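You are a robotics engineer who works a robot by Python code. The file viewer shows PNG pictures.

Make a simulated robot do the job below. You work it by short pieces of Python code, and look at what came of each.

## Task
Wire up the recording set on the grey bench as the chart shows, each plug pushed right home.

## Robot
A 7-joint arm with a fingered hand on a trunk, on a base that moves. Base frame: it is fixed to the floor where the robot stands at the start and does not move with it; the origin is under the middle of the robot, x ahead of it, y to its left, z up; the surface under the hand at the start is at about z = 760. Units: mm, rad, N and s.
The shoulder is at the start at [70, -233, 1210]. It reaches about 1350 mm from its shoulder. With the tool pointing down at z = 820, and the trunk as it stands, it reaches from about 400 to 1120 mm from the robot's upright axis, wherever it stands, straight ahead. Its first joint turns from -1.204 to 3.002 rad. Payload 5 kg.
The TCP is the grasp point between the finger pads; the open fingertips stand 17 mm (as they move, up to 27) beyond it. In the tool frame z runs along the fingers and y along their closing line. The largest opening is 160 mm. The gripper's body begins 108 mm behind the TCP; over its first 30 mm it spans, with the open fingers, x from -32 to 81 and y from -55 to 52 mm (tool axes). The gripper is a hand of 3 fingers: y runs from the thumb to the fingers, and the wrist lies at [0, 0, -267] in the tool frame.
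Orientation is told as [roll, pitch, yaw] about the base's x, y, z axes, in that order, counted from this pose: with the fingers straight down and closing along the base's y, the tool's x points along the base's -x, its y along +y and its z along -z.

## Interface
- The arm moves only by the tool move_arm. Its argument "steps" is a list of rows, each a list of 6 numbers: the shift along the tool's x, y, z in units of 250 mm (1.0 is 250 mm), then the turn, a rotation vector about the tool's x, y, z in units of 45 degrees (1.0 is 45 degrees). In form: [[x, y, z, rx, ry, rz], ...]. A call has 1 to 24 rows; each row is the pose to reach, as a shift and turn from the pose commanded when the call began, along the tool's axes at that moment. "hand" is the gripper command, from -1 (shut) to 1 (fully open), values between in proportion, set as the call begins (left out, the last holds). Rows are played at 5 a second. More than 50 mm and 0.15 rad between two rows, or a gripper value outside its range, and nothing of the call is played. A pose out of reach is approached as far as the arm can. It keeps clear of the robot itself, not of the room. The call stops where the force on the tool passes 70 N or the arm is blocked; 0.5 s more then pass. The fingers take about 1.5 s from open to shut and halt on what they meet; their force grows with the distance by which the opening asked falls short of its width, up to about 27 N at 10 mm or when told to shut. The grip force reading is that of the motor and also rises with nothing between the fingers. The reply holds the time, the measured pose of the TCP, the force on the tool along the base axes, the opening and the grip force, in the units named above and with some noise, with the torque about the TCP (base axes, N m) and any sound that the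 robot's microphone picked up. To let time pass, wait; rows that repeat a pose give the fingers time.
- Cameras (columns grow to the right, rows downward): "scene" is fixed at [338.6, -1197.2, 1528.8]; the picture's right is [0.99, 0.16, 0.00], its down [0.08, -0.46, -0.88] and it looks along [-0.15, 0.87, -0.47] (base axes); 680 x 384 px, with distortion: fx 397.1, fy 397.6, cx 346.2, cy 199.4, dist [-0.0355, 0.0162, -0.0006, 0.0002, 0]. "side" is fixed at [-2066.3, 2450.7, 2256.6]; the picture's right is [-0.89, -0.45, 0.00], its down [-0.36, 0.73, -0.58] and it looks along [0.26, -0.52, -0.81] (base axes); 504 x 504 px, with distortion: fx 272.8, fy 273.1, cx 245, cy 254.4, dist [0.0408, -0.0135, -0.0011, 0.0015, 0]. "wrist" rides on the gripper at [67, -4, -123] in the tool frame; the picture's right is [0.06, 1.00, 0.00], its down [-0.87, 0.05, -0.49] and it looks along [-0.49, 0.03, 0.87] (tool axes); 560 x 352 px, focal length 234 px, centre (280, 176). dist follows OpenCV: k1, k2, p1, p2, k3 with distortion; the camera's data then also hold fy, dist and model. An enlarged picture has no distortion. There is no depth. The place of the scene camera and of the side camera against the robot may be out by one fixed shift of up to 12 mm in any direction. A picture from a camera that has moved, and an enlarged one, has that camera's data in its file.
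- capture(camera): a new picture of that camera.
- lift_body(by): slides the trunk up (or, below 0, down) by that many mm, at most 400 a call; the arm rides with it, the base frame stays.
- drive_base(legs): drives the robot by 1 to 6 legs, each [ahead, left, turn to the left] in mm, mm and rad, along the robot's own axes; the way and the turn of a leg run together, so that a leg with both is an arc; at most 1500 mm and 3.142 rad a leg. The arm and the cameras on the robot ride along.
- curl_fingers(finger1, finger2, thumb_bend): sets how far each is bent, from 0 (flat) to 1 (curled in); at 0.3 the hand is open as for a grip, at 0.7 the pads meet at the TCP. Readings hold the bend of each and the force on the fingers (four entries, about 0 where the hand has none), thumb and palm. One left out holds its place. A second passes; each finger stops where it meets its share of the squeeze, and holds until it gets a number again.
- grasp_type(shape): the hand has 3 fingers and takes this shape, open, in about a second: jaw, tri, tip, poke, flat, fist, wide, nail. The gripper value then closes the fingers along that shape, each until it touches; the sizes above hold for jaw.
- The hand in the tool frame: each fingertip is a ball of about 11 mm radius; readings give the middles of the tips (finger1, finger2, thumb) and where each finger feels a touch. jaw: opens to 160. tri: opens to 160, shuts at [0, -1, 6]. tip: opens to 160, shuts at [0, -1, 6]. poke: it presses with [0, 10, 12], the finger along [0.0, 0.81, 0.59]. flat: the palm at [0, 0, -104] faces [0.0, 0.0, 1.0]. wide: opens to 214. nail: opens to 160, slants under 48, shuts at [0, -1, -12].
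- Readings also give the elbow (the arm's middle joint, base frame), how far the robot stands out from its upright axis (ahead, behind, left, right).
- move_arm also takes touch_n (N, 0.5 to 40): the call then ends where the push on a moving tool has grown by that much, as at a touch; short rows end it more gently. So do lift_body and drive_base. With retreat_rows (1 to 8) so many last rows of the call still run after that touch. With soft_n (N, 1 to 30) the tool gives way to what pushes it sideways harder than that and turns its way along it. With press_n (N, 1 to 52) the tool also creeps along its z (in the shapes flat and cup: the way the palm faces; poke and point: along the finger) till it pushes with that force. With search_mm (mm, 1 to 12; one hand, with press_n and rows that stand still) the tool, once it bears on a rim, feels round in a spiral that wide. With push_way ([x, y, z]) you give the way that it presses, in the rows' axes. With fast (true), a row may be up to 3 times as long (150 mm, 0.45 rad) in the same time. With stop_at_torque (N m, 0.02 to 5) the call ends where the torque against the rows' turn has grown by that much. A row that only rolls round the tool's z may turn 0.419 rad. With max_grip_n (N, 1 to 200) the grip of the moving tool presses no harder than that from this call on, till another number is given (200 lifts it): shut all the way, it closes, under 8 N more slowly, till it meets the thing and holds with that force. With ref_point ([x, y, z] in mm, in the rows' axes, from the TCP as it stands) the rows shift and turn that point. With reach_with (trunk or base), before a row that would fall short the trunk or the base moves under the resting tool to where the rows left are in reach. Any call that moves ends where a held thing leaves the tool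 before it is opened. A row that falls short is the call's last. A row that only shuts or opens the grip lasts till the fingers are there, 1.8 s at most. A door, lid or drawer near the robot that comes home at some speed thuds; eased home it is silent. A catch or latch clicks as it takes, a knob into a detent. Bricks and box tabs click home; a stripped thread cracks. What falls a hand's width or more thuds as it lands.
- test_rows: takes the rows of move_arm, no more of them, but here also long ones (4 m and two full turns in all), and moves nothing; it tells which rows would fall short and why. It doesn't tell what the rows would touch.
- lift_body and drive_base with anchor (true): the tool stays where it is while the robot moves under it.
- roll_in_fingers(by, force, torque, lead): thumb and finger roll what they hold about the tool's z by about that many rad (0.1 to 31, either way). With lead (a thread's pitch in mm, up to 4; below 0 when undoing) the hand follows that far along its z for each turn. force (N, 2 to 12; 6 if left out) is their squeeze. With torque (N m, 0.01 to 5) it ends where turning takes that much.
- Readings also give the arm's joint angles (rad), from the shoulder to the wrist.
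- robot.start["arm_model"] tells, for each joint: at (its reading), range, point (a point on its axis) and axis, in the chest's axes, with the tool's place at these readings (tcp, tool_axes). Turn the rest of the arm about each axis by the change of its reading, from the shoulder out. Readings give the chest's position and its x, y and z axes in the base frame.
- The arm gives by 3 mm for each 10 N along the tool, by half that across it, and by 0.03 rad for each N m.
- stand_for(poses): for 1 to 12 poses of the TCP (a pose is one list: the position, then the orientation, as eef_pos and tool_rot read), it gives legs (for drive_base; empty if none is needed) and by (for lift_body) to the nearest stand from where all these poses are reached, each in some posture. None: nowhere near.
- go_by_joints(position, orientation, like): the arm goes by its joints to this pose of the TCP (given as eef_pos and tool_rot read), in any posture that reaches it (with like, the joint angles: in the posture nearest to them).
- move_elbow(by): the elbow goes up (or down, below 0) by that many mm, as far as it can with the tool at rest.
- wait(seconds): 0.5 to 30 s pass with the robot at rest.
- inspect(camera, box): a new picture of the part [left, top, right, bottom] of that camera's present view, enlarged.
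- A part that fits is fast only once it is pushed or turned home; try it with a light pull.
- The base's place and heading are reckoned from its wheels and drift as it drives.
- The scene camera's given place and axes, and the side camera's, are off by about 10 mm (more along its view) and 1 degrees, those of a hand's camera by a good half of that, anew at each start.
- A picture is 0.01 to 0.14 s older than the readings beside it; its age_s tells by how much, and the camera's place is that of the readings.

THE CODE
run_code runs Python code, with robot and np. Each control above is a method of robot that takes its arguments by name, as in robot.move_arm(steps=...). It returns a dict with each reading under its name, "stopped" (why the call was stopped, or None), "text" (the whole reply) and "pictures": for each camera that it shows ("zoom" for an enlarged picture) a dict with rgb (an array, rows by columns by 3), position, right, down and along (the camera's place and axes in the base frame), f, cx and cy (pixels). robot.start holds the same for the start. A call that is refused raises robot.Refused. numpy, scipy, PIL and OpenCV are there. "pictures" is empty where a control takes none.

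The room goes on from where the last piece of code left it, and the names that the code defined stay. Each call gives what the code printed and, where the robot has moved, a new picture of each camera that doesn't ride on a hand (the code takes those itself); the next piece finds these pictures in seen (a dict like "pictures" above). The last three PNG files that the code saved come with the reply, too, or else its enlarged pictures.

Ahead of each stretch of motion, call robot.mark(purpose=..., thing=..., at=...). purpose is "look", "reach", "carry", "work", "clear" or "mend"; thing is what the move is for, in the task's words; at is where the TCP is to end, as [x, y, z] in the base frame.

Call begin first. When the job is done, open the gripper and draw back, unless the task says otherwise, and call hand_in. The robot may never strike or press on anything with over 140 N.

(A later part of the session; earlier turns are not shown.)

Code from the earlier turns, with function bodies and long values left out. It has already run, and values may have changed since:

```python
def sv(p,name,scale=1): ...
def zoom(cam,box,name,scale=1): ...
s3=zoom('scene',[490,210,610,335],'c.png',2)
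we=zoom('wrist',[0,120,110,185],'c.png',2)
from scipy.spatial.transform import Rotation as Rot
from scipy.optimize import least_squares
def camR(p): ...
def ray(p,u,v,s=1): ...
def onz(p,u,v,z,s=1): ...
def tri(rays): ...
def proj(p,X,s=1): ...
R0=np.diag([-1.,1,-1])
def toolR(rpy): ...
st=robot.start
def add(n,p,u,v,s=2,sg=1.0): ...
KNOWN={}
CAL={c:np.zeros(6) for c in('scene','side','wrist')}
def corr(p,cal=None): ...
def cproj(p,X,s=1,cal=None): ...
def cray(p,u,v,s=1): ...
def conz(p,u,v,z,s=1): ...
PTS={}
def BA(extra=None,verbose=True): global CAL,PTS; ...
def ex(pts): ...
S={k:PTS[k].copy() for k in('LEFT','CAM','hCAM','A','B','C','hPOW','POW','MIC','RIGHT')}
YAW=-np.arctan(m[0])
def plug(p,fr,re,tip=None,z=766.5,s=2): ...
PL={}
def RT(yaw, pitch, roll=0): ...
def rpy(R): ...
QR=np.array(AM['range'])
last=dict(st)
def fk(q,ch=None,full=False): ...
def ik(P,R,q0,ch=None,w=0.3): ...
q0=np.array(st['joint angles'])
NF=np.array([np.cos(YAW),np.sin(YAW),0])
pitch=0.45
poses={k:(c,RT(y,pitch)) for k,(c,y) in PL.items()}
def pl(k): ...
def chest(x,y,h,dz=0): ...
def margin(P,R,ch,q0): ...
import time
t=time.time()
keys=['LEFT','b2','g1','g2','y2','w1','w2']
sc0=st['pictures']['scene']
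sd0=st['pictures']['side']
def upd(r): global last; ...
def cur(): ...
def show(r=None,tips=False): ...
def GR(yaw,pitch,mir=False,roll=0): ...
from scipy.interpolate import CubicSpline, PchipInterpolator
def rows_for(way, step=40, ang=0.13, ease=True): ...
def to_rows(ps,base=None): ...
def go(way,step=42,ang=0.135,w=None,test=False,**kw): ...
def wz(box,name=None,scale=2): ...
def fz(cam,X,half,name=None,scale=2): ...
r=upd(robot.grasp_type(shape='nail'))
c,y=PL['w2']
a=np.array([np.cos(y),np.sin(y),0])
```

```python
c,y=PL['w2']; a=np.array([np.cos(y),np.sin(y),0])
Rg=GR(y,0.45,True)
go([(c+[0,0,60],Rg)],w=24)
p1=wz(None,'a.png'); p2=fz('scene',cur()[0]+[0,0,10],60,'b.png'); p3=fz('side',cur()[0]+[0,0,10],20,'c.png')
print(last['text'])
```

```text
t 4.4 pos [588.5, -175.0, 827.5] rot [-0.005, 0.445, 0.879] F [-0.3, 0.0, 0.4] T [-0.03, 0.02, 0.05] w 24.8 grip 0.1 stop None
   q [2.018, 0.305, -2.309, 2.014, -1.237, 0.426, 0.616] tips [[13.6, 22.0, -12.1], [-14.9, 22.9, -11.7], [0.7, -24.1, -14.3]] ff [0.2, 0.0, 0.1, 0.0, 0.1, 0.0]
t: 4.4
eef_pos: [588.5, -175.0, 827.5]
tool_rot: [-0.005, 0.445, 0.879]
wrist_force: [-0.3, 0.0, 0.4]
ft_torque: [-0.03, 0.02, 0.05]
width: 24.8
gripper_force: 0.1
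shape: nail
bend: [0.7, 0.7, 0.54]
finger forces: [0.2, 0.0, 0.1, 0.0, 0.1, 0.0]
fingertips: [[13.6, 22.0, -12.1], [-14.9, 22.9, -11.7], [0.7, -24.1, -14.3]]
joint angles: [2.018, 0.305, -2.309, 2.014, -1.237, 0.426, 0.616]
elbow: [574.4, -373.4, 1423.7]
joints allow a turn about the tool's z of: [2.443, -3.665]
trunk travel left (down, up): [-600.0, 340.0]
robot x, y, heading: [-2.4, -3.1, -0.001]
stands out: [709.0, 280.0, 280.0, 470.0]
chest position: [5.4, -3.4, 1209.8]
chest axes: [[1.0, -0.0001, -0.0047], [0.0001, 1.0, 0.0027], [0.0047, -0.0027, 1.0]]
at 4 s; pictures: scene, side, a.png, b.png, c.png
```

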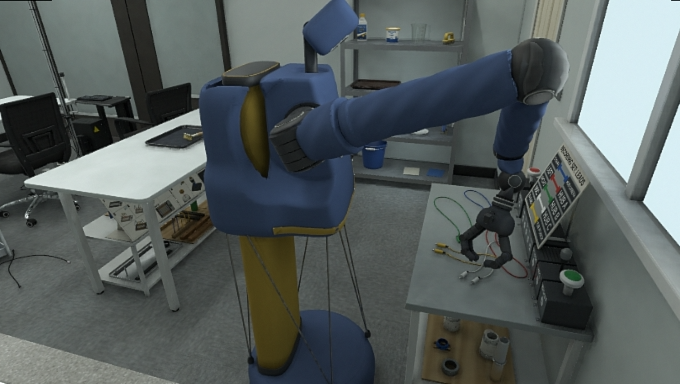

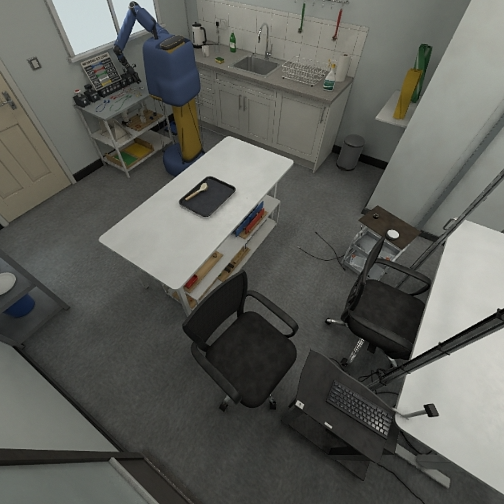

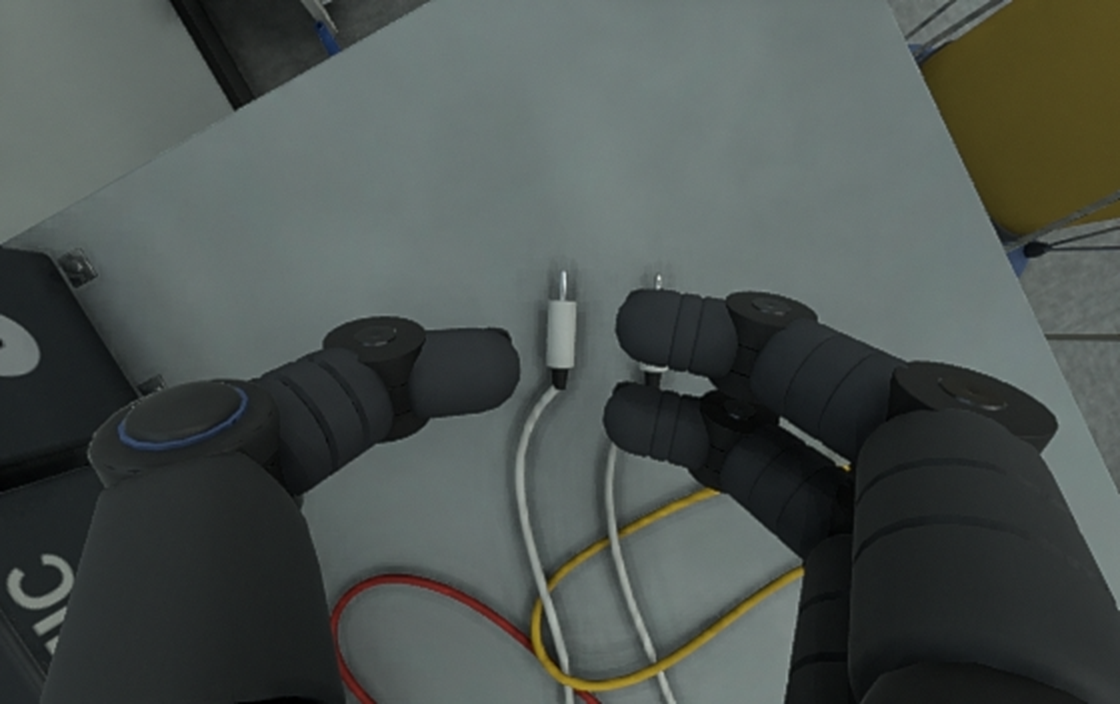

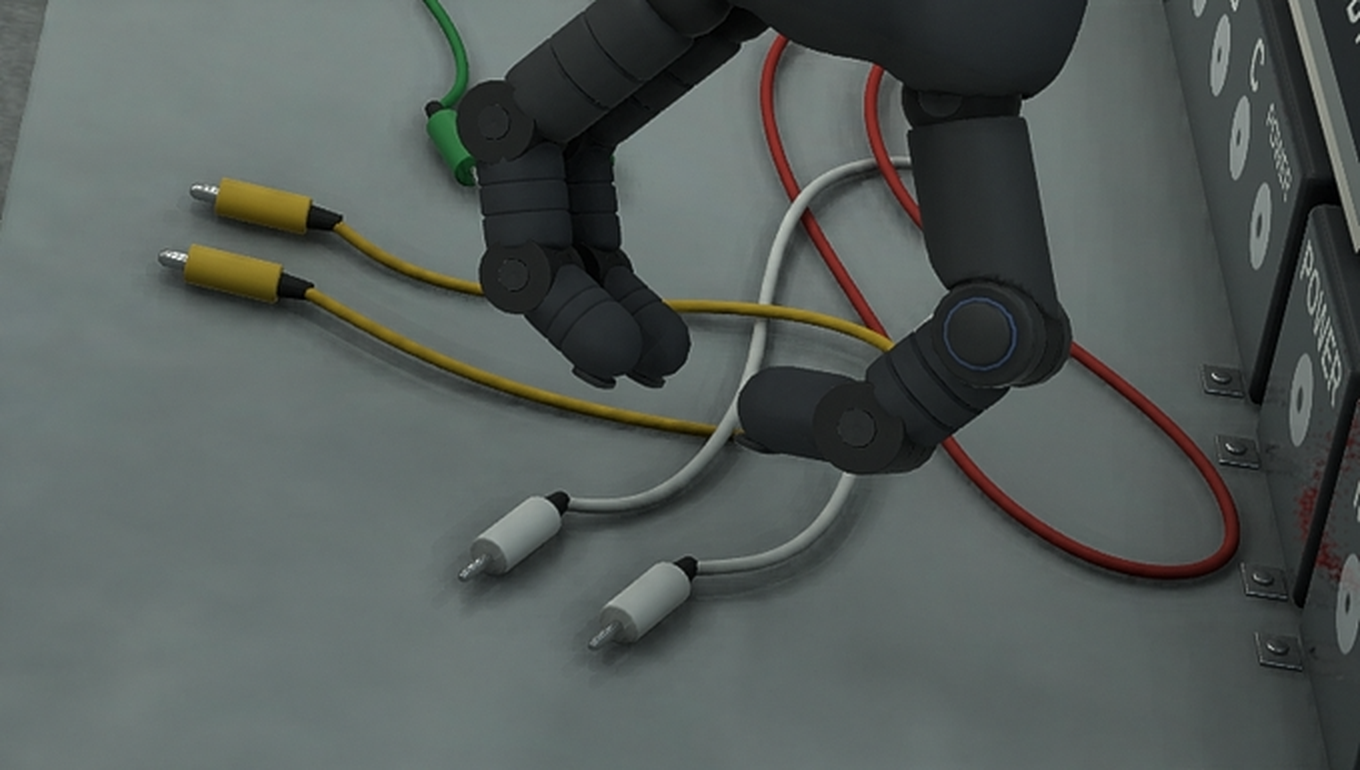

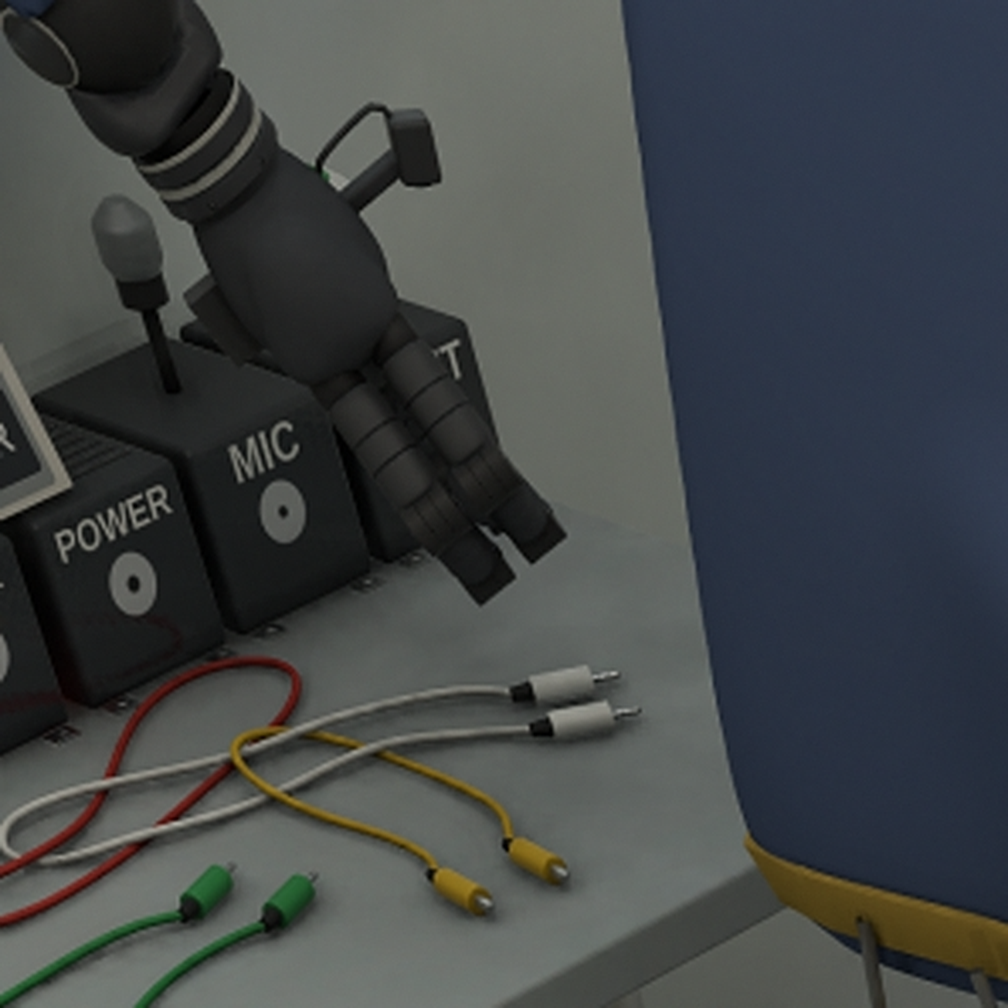

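```python
pa=wz([190,115,390,240],'a.png'); pb=fz('scene',cur()[0]+[0,0,10],24,'b.png'); pc=wz([250,125,340,205],'c.png')
P,R=cur()
for t in last['fingertips']:
    X=P+R@np.array(t); print(X,cproj(pa,X,2),cproj(pb,X,2))
for k in ('w1','w2'): print(cproj(pc,PL[k][0],2),cproj(pc,PTS[k+'tip'],2))
print(pa['f'],pb['f'],pc['f'])
```

```text
[ 566.97 -166.41  844.18] [765.02 282.75] [484.94 286.92]
[ 582.58 -146.16  831.54] [729.03 523.59] [591.43 287.87]
[ 610.56 -186.03  840.82] [272.04 385.96] [930.94 456.47]
[823.75 394.73] [843.22 108.73]
[410.15 382.42] [426.58  85.3 ]
656.2 5553.3 1031.2
at 4 s; pictures: a.png, b.png, c.png
```

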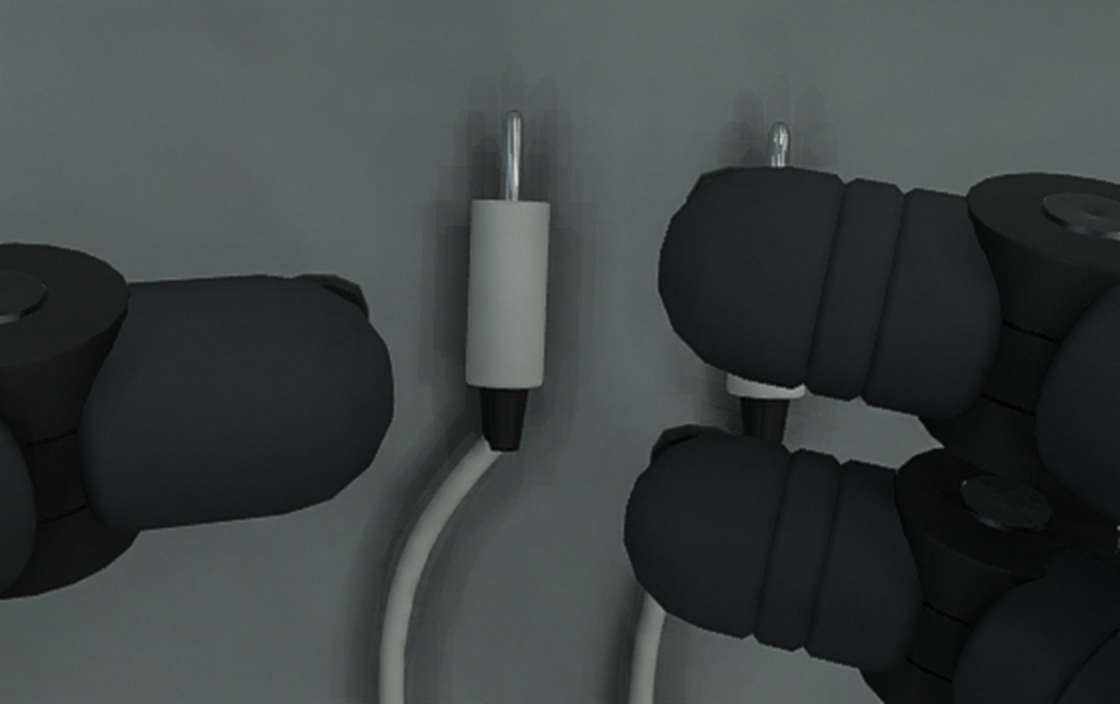

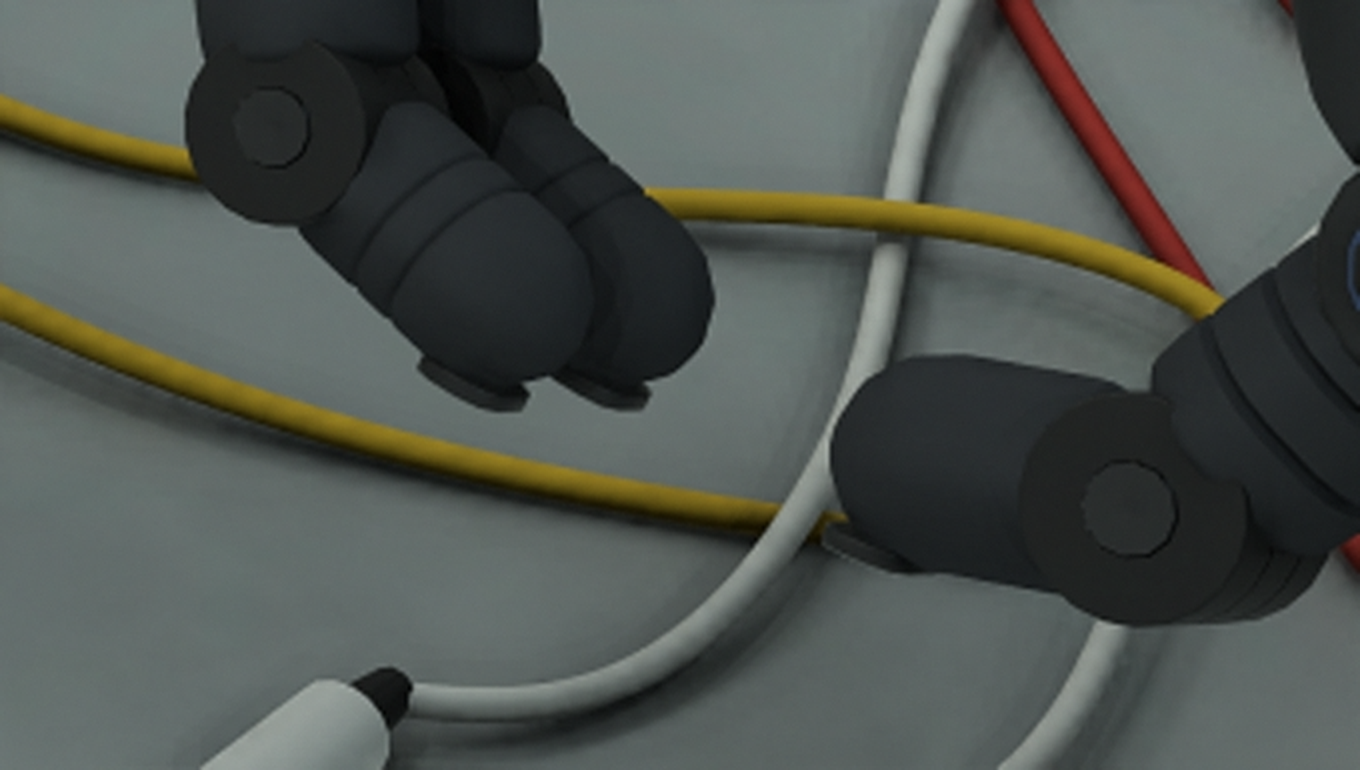

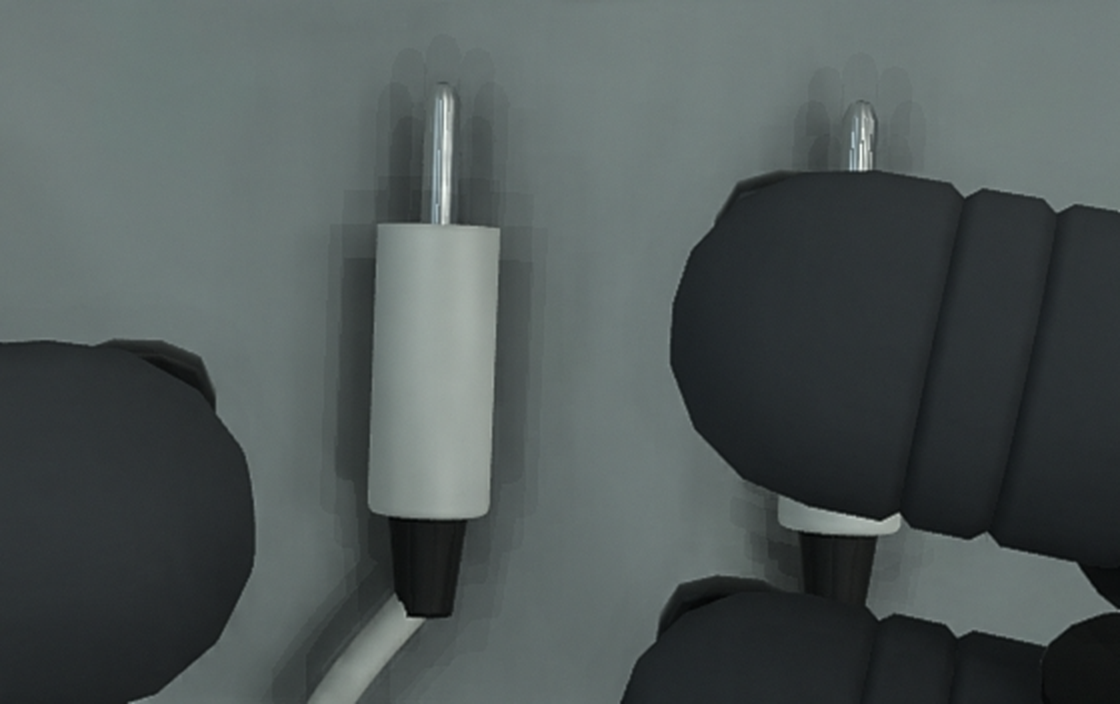

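```python
PSI=np.radians(28)
def GP(yaw,pitch=0.12,psi=None,roll=0.0):
    psi=PSI if psi is None else psi
    return (Rot.from_euler('z',yaw)*Rot.from_euler('x',roll)*Rot.from_euler('y',-pitch)*Rot.from_euler('z',psi)).as_matrix()@R0
c,y=PL['w2']; y=y%(2*np.pi)
P,R=cur()
go([(P+[0,0,5],GP(np.radians(70),0.2)),(P+[0,0,5],GP(np.radians(150),0.15)),(c+[0,0,50],GP(y)),(c+[0,0,11],GP(y))],test=True)
r=upd(robot.grasp_type(shape='wide')); show()
r=upd(robot.curl_fingers(finger2=0.65,thumb_bend=0.65)); show(); print(r['bend'])
p1=wz(None,'a.png'); p2=fz('scene',cur()[0]+[0,0,10],60,'b.png')
```

```text
30 every row is in reach
fingertips at the last pose, as now bent (base frame): [[615.0, -167.0, 786.0], [610.0, -197.0, 789.0], [567.0, -172.0, 793.0]]
t 5.3 pos [588.5, -174.9, 827.5] rot [-0.005, 0.447, 0.876] F [0.1, 0.3, 0.6] T [-0.01, 0.0, -0.05] w 211.1 grip 0.1 stop None
   q [2.018, 0.305, -2.309, 2.012, -1.237, 0.426, 0.616] tips [[14.5, 115.7, -10.0], [-15.0, 116.1, -9.9], [-0.2, -114.8, -13.0]] ff [0.0, 0.0, 0.0, 0.0, 0.0, 0.1]
t 6.6 pos [588.5, -175.0, 827.5] rot [-0.005, 0.447, 0.876] F [-0.8, 0.5, -0.3] T [0.01, -0.02, 0.0] w 168.4 grip 0.1 stop None
   q [2.018, 0.305, -2.309, 2.012, -1.237, 0.426, 0.616] tips [[15.5, 118.6, -12.8], [-15.4, 58.0, 12.2], [0.4, -62.3, 15.0]] ff [0.0, 0.1, 0.0, 0.2, 0.0, 0.0]
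[0.08, 0.46, 0.3]
at 7 s; pictures: scene, side, a.png, b.png
```

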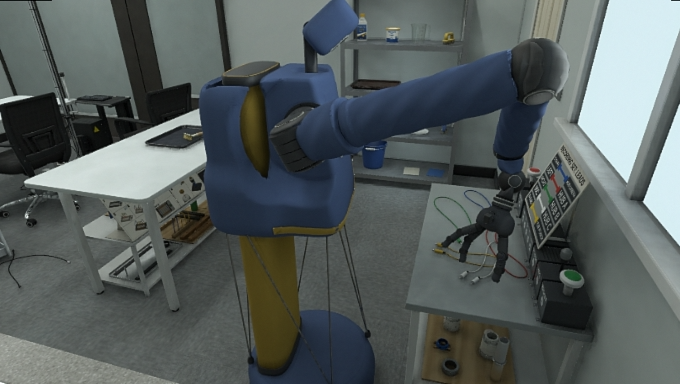

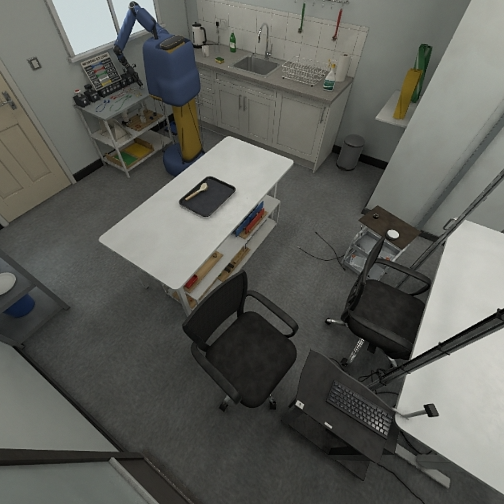

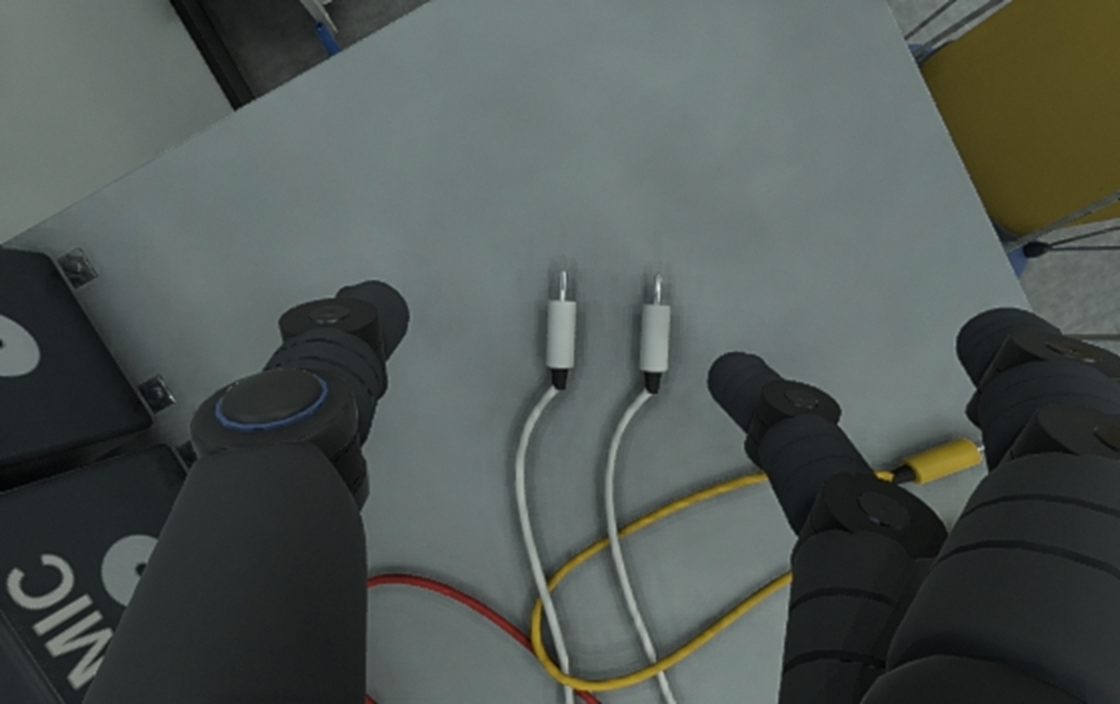

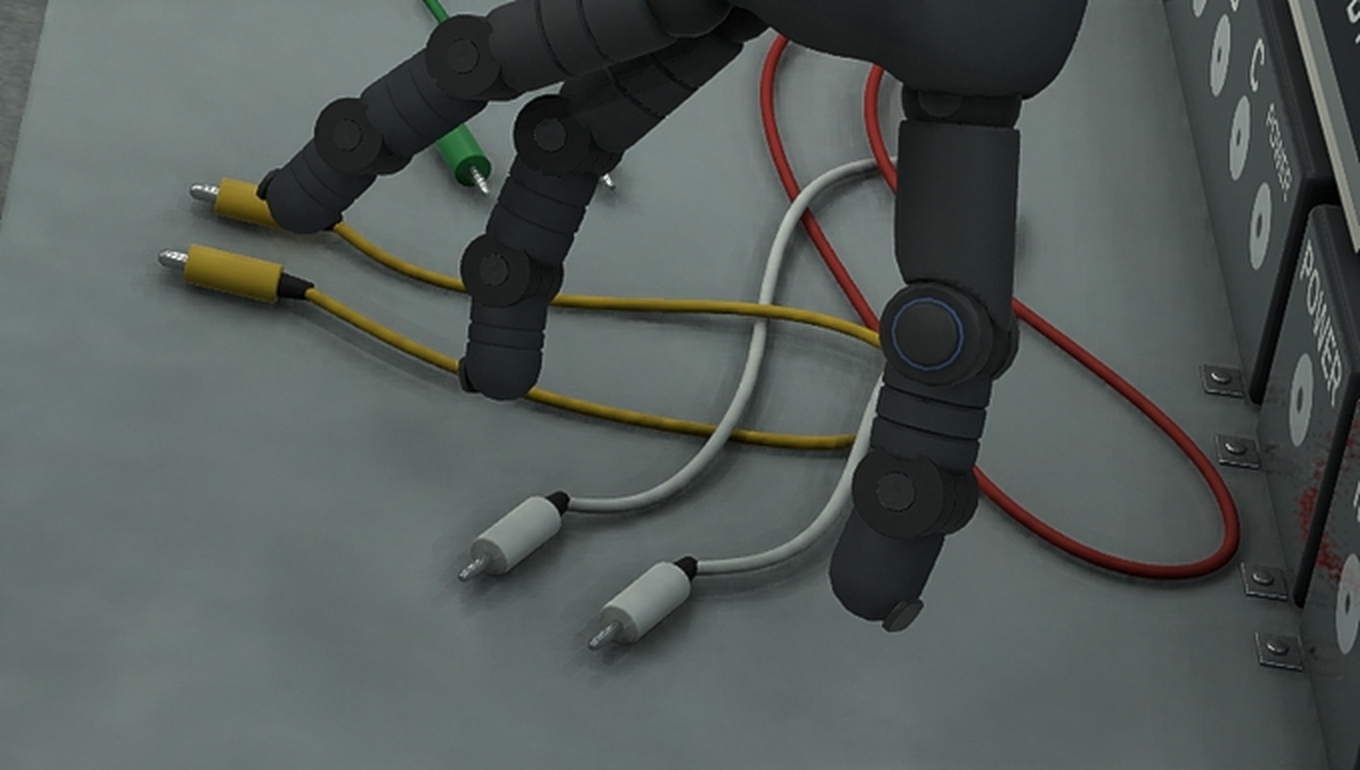

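```python
pw=wz([255,125,355,205],'c.png')
P,R=cur()
def tcp_for(X,R,ct): return np.array(X)-R@np.array(ct)
Rg=GP(y); a=np.array([np.cos(y),np.sin(y),0])
go([(P+[0,0,5],GP(np.radians(70),0.2)),(P+[0,0,3],GP(np.radians(150),0.15)),(tcp_for(c-4*a+[0,0,40],Rg,[-7.5,0,8]),Rg)])
print(last['bend'],last['text'].split('joints allow')[1][:50])
p1=wz(None,'a.png'); p2=fz('scene',cur()[0]+[0,0,0],45,'b.png')
```

```text
t 13.3 pos [594.8, -164.7, 813.5] rot [-0.057, -0.106, -1.775] F [0.4, 0.2, 0.2] T [0.02, -0.02, 0.04] w 127.4 grip 0.1 stop None
   q [1.997, 0.518, -2.225, 2.159, -1.115, 0.15, -2.976] tips [[15.5, 118.6, -12.8], [-15.3, 21.3, 7.5], [-0.6, -22.0, 5.5]] ff [0.1, 0.0, 0.0, 0.0, 0.1, 0.1]
[0.08, 0.65, 0.65]  a turn about the tool's z of: [5.934, 0.0]
trunk
at 13 s; pictures: scene, side, c.png, a.png, b.png
```

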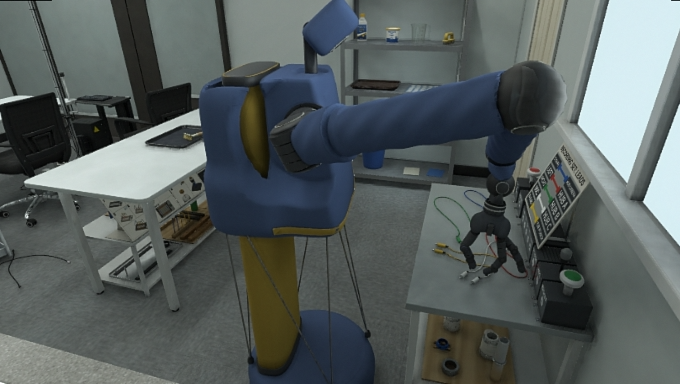

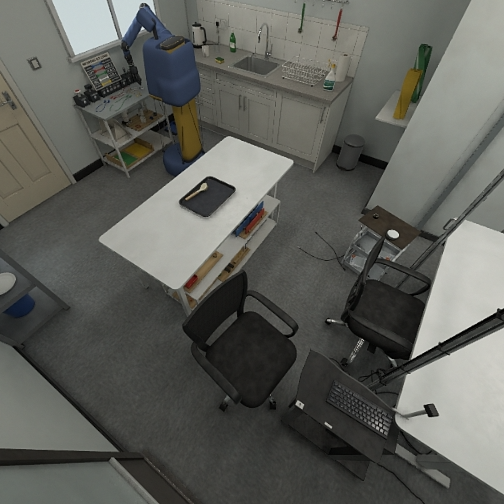

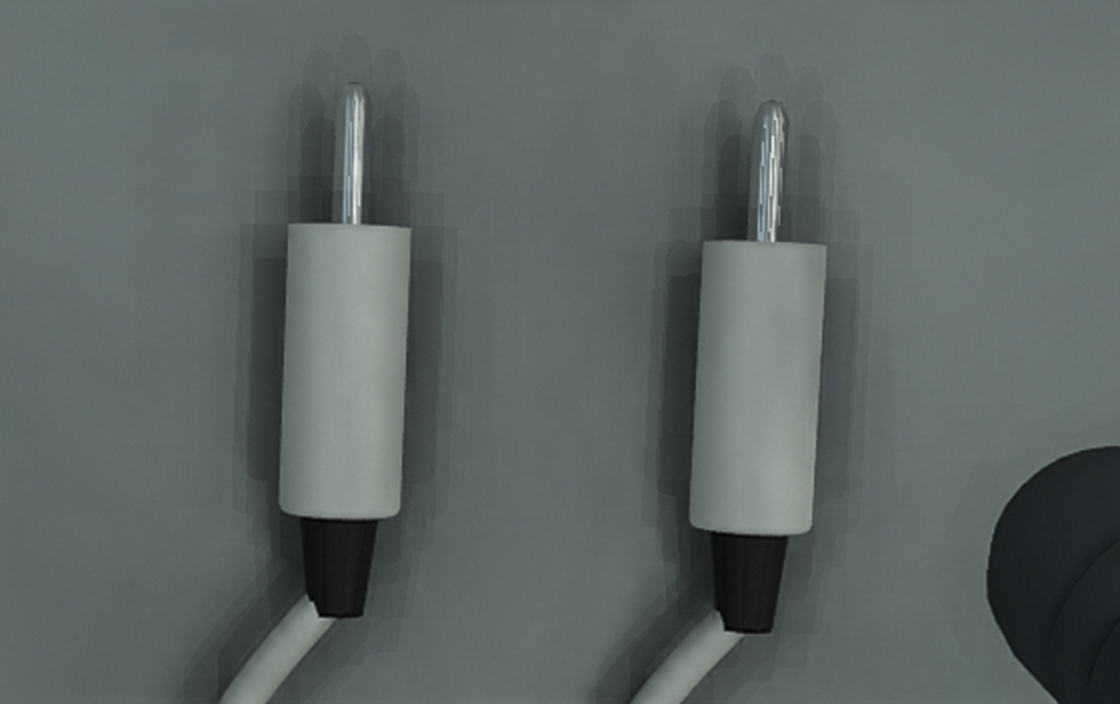

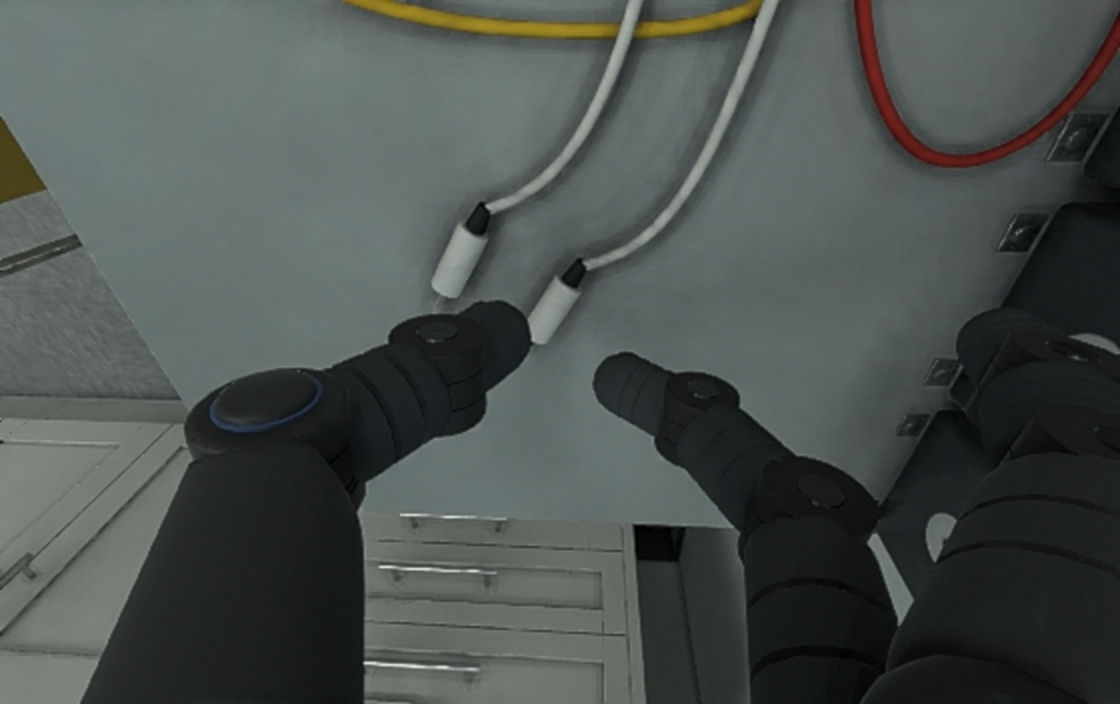

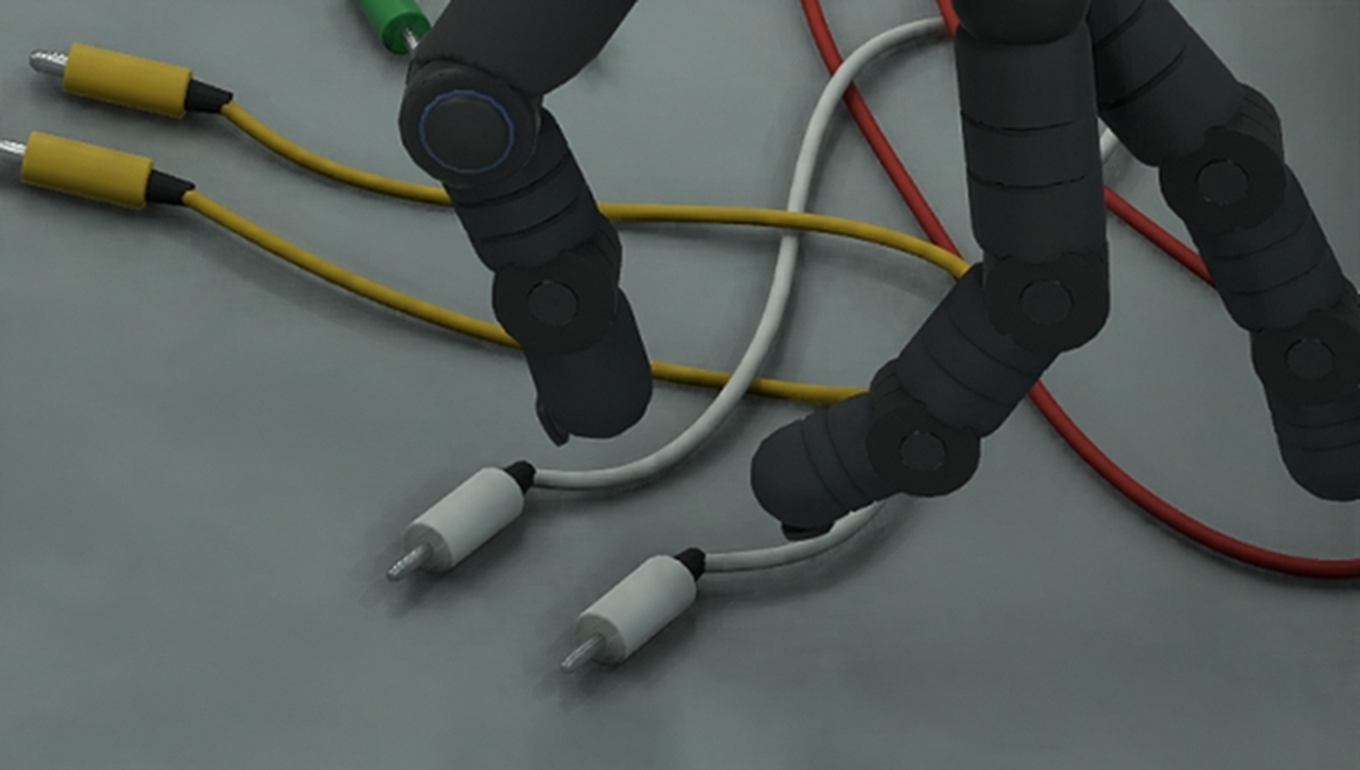

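```python
pv=wz([200,85,340,205],'a.png'); pu=wz([430,40,560,230],'b.png')
P,R=cur()
for t in last['fingertips'][1:]:
    X=P+R@np.array(t); print(X,cproj(pv,X,2),cproj(p2,X,2), pv['f']*2*11/np.linalg.norm(X-pv['position']))
for k in ('sc3','sc4'): print(cproj(pu,PTS[k],2))
print(CAL)
```

```text
[ 611.93 -184.73  806.47] [789.97 622.09] [789.93 484.2 ] 96.43459596430235
[ 572.77 -161.21  809.35] [404.4  494.51] [575.49 385.16] 102.75131957265477
[1370.14 -429.74]
[1057.88  106.9 ]
{'scene': array([ 1.86, -9.87, -3.3 ,  0.02,  0.01,  0.01]), 'side': array([ 3.21, -1.37, -0.41,  0.01,  0.  ,  0.  ]), 'wrist': array([-1.23, -0.49, -0.98, -0.  ,  0.  , -0.  ])}
at 13 s; pictures: a.png, b.png
```

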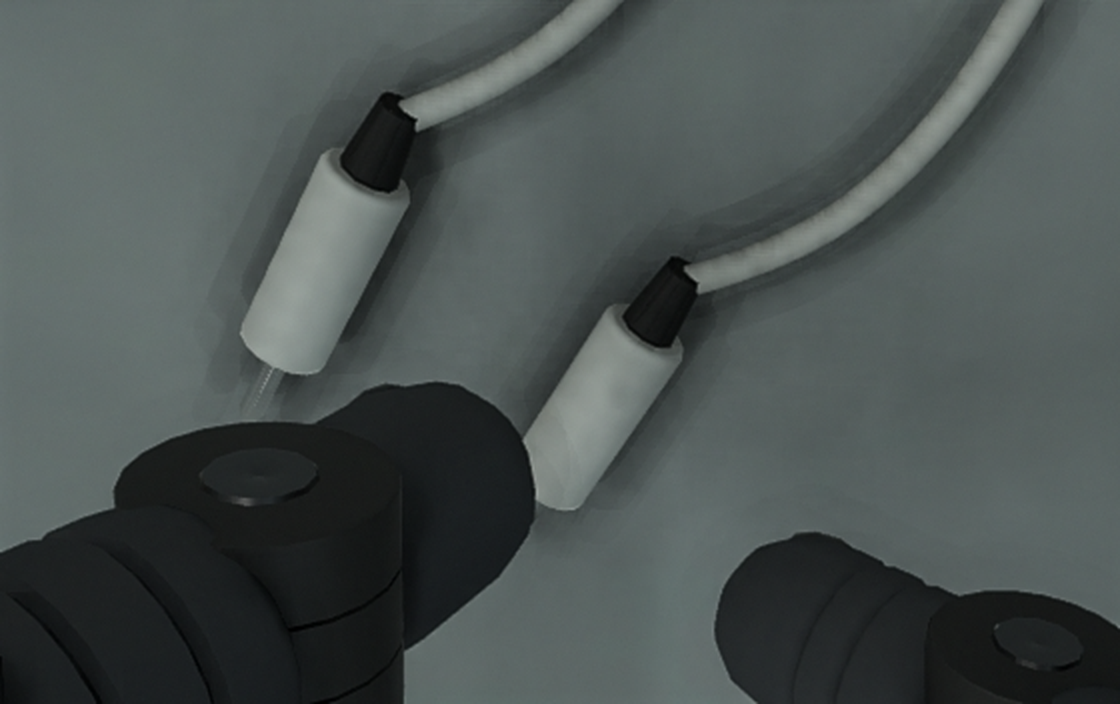

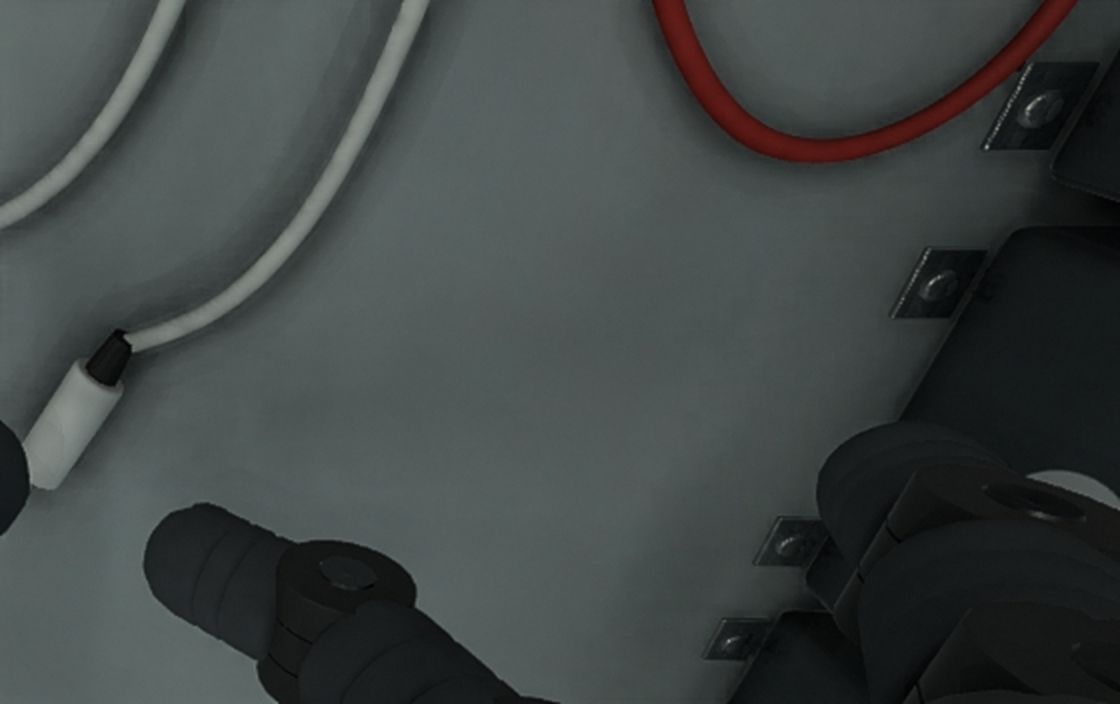

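```python
add('w2tip',pw,355,85); add('w1tip',pw,772,102); add('w2boot',pw,341,612); add('w1boot',pw,747,627)
add('w1boot',pv,399,108); add('w2boot',pv,683,272)
add('w1rear',pv,372,170,sg=1.5); add('w2rear',pv,650,327,sg=1.5); add('w1rear',pw,751,525,sg=1.5); add('w2rear',pw,340,510,sg=1.5)
add('sc4',pu,1040,108); add('sc5',pu,938,286); add('sc6',pu,794,546); add('sc7',pu,737,640)
add('sc5',we,403,235); add('sc6',we,17,170); add('sc5',s3,559,453); add('sc6',s3,577,534); add('sc7',s3,586,576)
P,R=cur()
KNOWN['F2b']=P+R@np.array(last['fingertips'][1]); KNOWN['THb']=P+R@np.array(last['fingertips'][2])
add('F2b',pv,810,627,sg=3); add('THb',pv,427,492,sg=3); add('F2b',p2,802,473,sg=3); add('THb',p2,598,387,sg=3)
def ex(pts):
    z=np.array([pts[n][2] for n in('sL1','sL2','sC1','sC2','sH1','sc3','sc4','sc5','sc6','sc7')])
    z2=np.array([pts[n][2] for n in('w1tip','w2tip','w1boot','w2boot','w1rear','w2rear','r1tip','r2tip','g1tip','g2tip')])
    return list((z-z.mean())/0.5)+list((z2-z2.mean())/0.5)
BA(ex)
```

```text
cost 18.154042738217328 92
scene [ -1.37 -11.05  -5.49] [1.03 0.9  0.6 ]
side [ 2.15 -3.05 -8.85] [0.28 0.34 0.2 ]
wrist [-2.28 -0.16 -1.07] [ 0.08  0.2  -0.07]
A [799.22 130.76 801.91] [np.float64(0.4), np.float64(0.2), np.float64(0.5)]
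B [793.27  81.05 801.53] [np.float64(0.3), np.float64(0.4), np.float64(0.4)]
C [786.85  31.09 802.05] [np.float64(0.1), np.float64(0.2)]
CAM [822.03 304.17 801.44] [np.float64(0.7), np.float64(0.3), np.float64(0.1)]
LEFT [839.3  438.12 802.1 ] [np.float64(0.4), np.float64(0.1), np.float64(0.5)]
MIC [ 756.86 -199.35  802.07] [np.float64(0.1), np.float64(0.1)]
POW [ 768.83 -107.08  801.59] [np.float64(0.2), np.float64(0.1), np.float64(0.1)]
RIGHT [ 744.59 -291.18  802.13] [np.float64(0.0), np.float64(0.0)]
g1tip [566.52  24.37 765.25] [np.float64(0.6), np.float64(0.6), np.float64(1.1)]
g2tip [605.74  33.7  765.37] [np.float64(0.6), np.float64(0.9), np.float64(0.7)]
hCAM [805.93 180.46 801.81] [np.float64(0.4), np.float64(0.3), np.float64(0.4)]
hPOW [780.39 -17.87 802.04] [np.float64(0.1), np.float64(0.1)]
r1tip [683.38 203.2  765.36] [np.float64(1.4), np.float64(0.8), np.float64(0.9)]
r2tip [722.93 206.54 765.48] [np.float64(0.8), np.float64(0.5), np.float64(0.5)]
sC1 [820.72 342.76 762.11] [np.float64(0.3), np.float64(0.2)]
sC2 [810.6  267.33 762.16] [np.float64(0.4), np.float64(0.3)]
sH1 [803.38 203.99 762.05] [np.float64(0.4), np.float64(0.3)]
sL1 [838.25 476.93 762.07] [np.float64(0.3), np.float64(0.5)]
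sL2 [828.51 401.2  762.15] [np.float64(0.4), np.float64(0.3)]
sc3 [766.73 -75.5  762.16] [np.float64(0.2), np.float64(0.1)]
sc4 [ 758.87 -136.7   762.19] [np.float64(0.3), np.float64(0.1), np.float64(0.1)]
sc5 [ 754.93 -167.62  762.14] [np.float64(0.2), np.float64(0.6), np.float64(0.1)]
sc6 [ 747.63 -229.05  762.08] [np.float64(0.6), np.float64(1.4), np.float64(0.2)]
sc7 [ 743.56 -259.02  762.  ] [np.float64(0.3), np.float64(0.3)]
w1boot [ 569.82 -133.19  765.48] [np.float64(1.4), np.float64(1.1)]
w1rear [ 563.98 -140.84  765.12] [np.float64(1.4), np.float64(1.4)]
w1tip [ 538.03 -173.55  765.27] [np.float64(0.3), np.float64(1.2), np.float64(0.1)]
w2boot [ 601.33 -158.45  765.5 ] [np.float64(1.0), np.float64(0.8)]
w2rear [ 595.71 -166.3   765.17] [np.float64(1.1), np.float64(1.0)]
w2tip [ 569.77 -198.9   765.27] [np.float64(0.7), np.float64(0.9), np.float64(0.6)]
y1tip [474.32  13.87 764.6 ] [np.float64(0.4), np.float64(2.2)]
y2tip [462.47 -26.18 765.38] [np.float64(0.4), np.float64(2.3)]
at 13 s; pictures: none, as the robot has not moved
```

```python
PSI=np.radians(26); PITCH=0.18; ROLL=0.04; CT=np.array([-7.9,-0.4,5.8]); ZB=759.3
def adir(y): return np.array([np.cos(y),np.sin(y),0])
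def descend(Xp,Rg,zc=None,pre=4.5):
    X=np.array([Xp[0],Xp[1],(zc or ZB+13)+pre])
    P,R=cur(); T=tcp_for(X,Rg,CT); way=[(T,Rg)]
    if P[2]-T[2]>25: way=[(T+[0,0,16],Rg)]+way
    go(way,step=18)
    P,R=cur(); d=T-P
    ps=[(P+np.array([d[0],d[1],0])*min(1,i/2)-[0,0,1.0*i],Rg) for i in range(1,10)]
    r=upd(robot.move_arm(steps=to_rows(ps),touch_n=2)); show()
    P,R=cur(); print('pinch centre',P+R@CT,'tips',[P+R@np.array(t) for t in last['fingertips']])
rear=PTS['w2rear']; d=PTS['w2tip']-rear; y=np.arctan2(d[1],d[0])%(2*np.pi); print(np.degrees(y))
Xp=rear+9.5*adir(y); Rg=GP(y,PITCH,roll=ROLL)
go([(tcp_for([Xp[0],Xp[1],772],Rg,CT),Rg)],test=True)
robot.mark(purpose='reach',thing='white lead plug',at=list(tcp_for([Xp[0],Xp[1],772],Rg,CT)))
descend(Xp,Rg); print(Xp)
p1=wz([200,100,370,230],'a.png'); p2=fz('scene',Xp+[0,0,10],22,'b.png')
```

```text
231.4886486197136
1 every row is in reach
fingertips at the last pose, as now bent (base frame): [[713.0, -174.0, 781.0], [609.0, -185.0, 771.0], [571.0, -160.0, 772.0]]
t 14.4 pos [591.8, -165.3, 779.7] rot [-0.044, -0.176, -1.784] F [-0.2, 0.0, 0.7] T [0.01, 0.01, 0.01] w 127.4 grip 0.0 stop None
   q [1.953, 0.452, -2.257, 2.135, -1.131, 0.113, -2.93] tips [[15.5, 118.6, -12.8], [-15.3, 21.3, 7.5], [-0.6, -22.0, 5.5]] ff [0.0, 0.1, 0.0, 0.0, 0.0, 0.0]
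t 15.8 pos [591.6, -164.1, 777.5] rot [-0.046, -0.181, -1.792] F [-0.5, -0.5, 1.0] T [0.0, 0.0, 0.01] w 127.0 grip 0.0 stop stopped in row 4: the force on the tool changed by as much as was asked; the commanded pose now lies on the row's line, as far along as the tool got
   q [1.948, 0.449, -2.255, 2.129, -1.133, 0.113, -2.927] tips [[15.5, 118.6, -12.8], [-15.3, 21.3, 7.5], [0.3, -21.5, 3.6]] ff [0.1, 0.0, 0.0, 0.0, 0.0, 0.0]
pinch centre [ 589.02 -172.55  773.24] tips [array([ 711.4 , -174.06,  781.92]), array([ 608.39, -184.86,  771.92]), array([ 570.45, -159.52,  774.88])]
[ 589.8  -173.73  765.17]
at 16 s; pictures: scene, side, a.png, b.png
```

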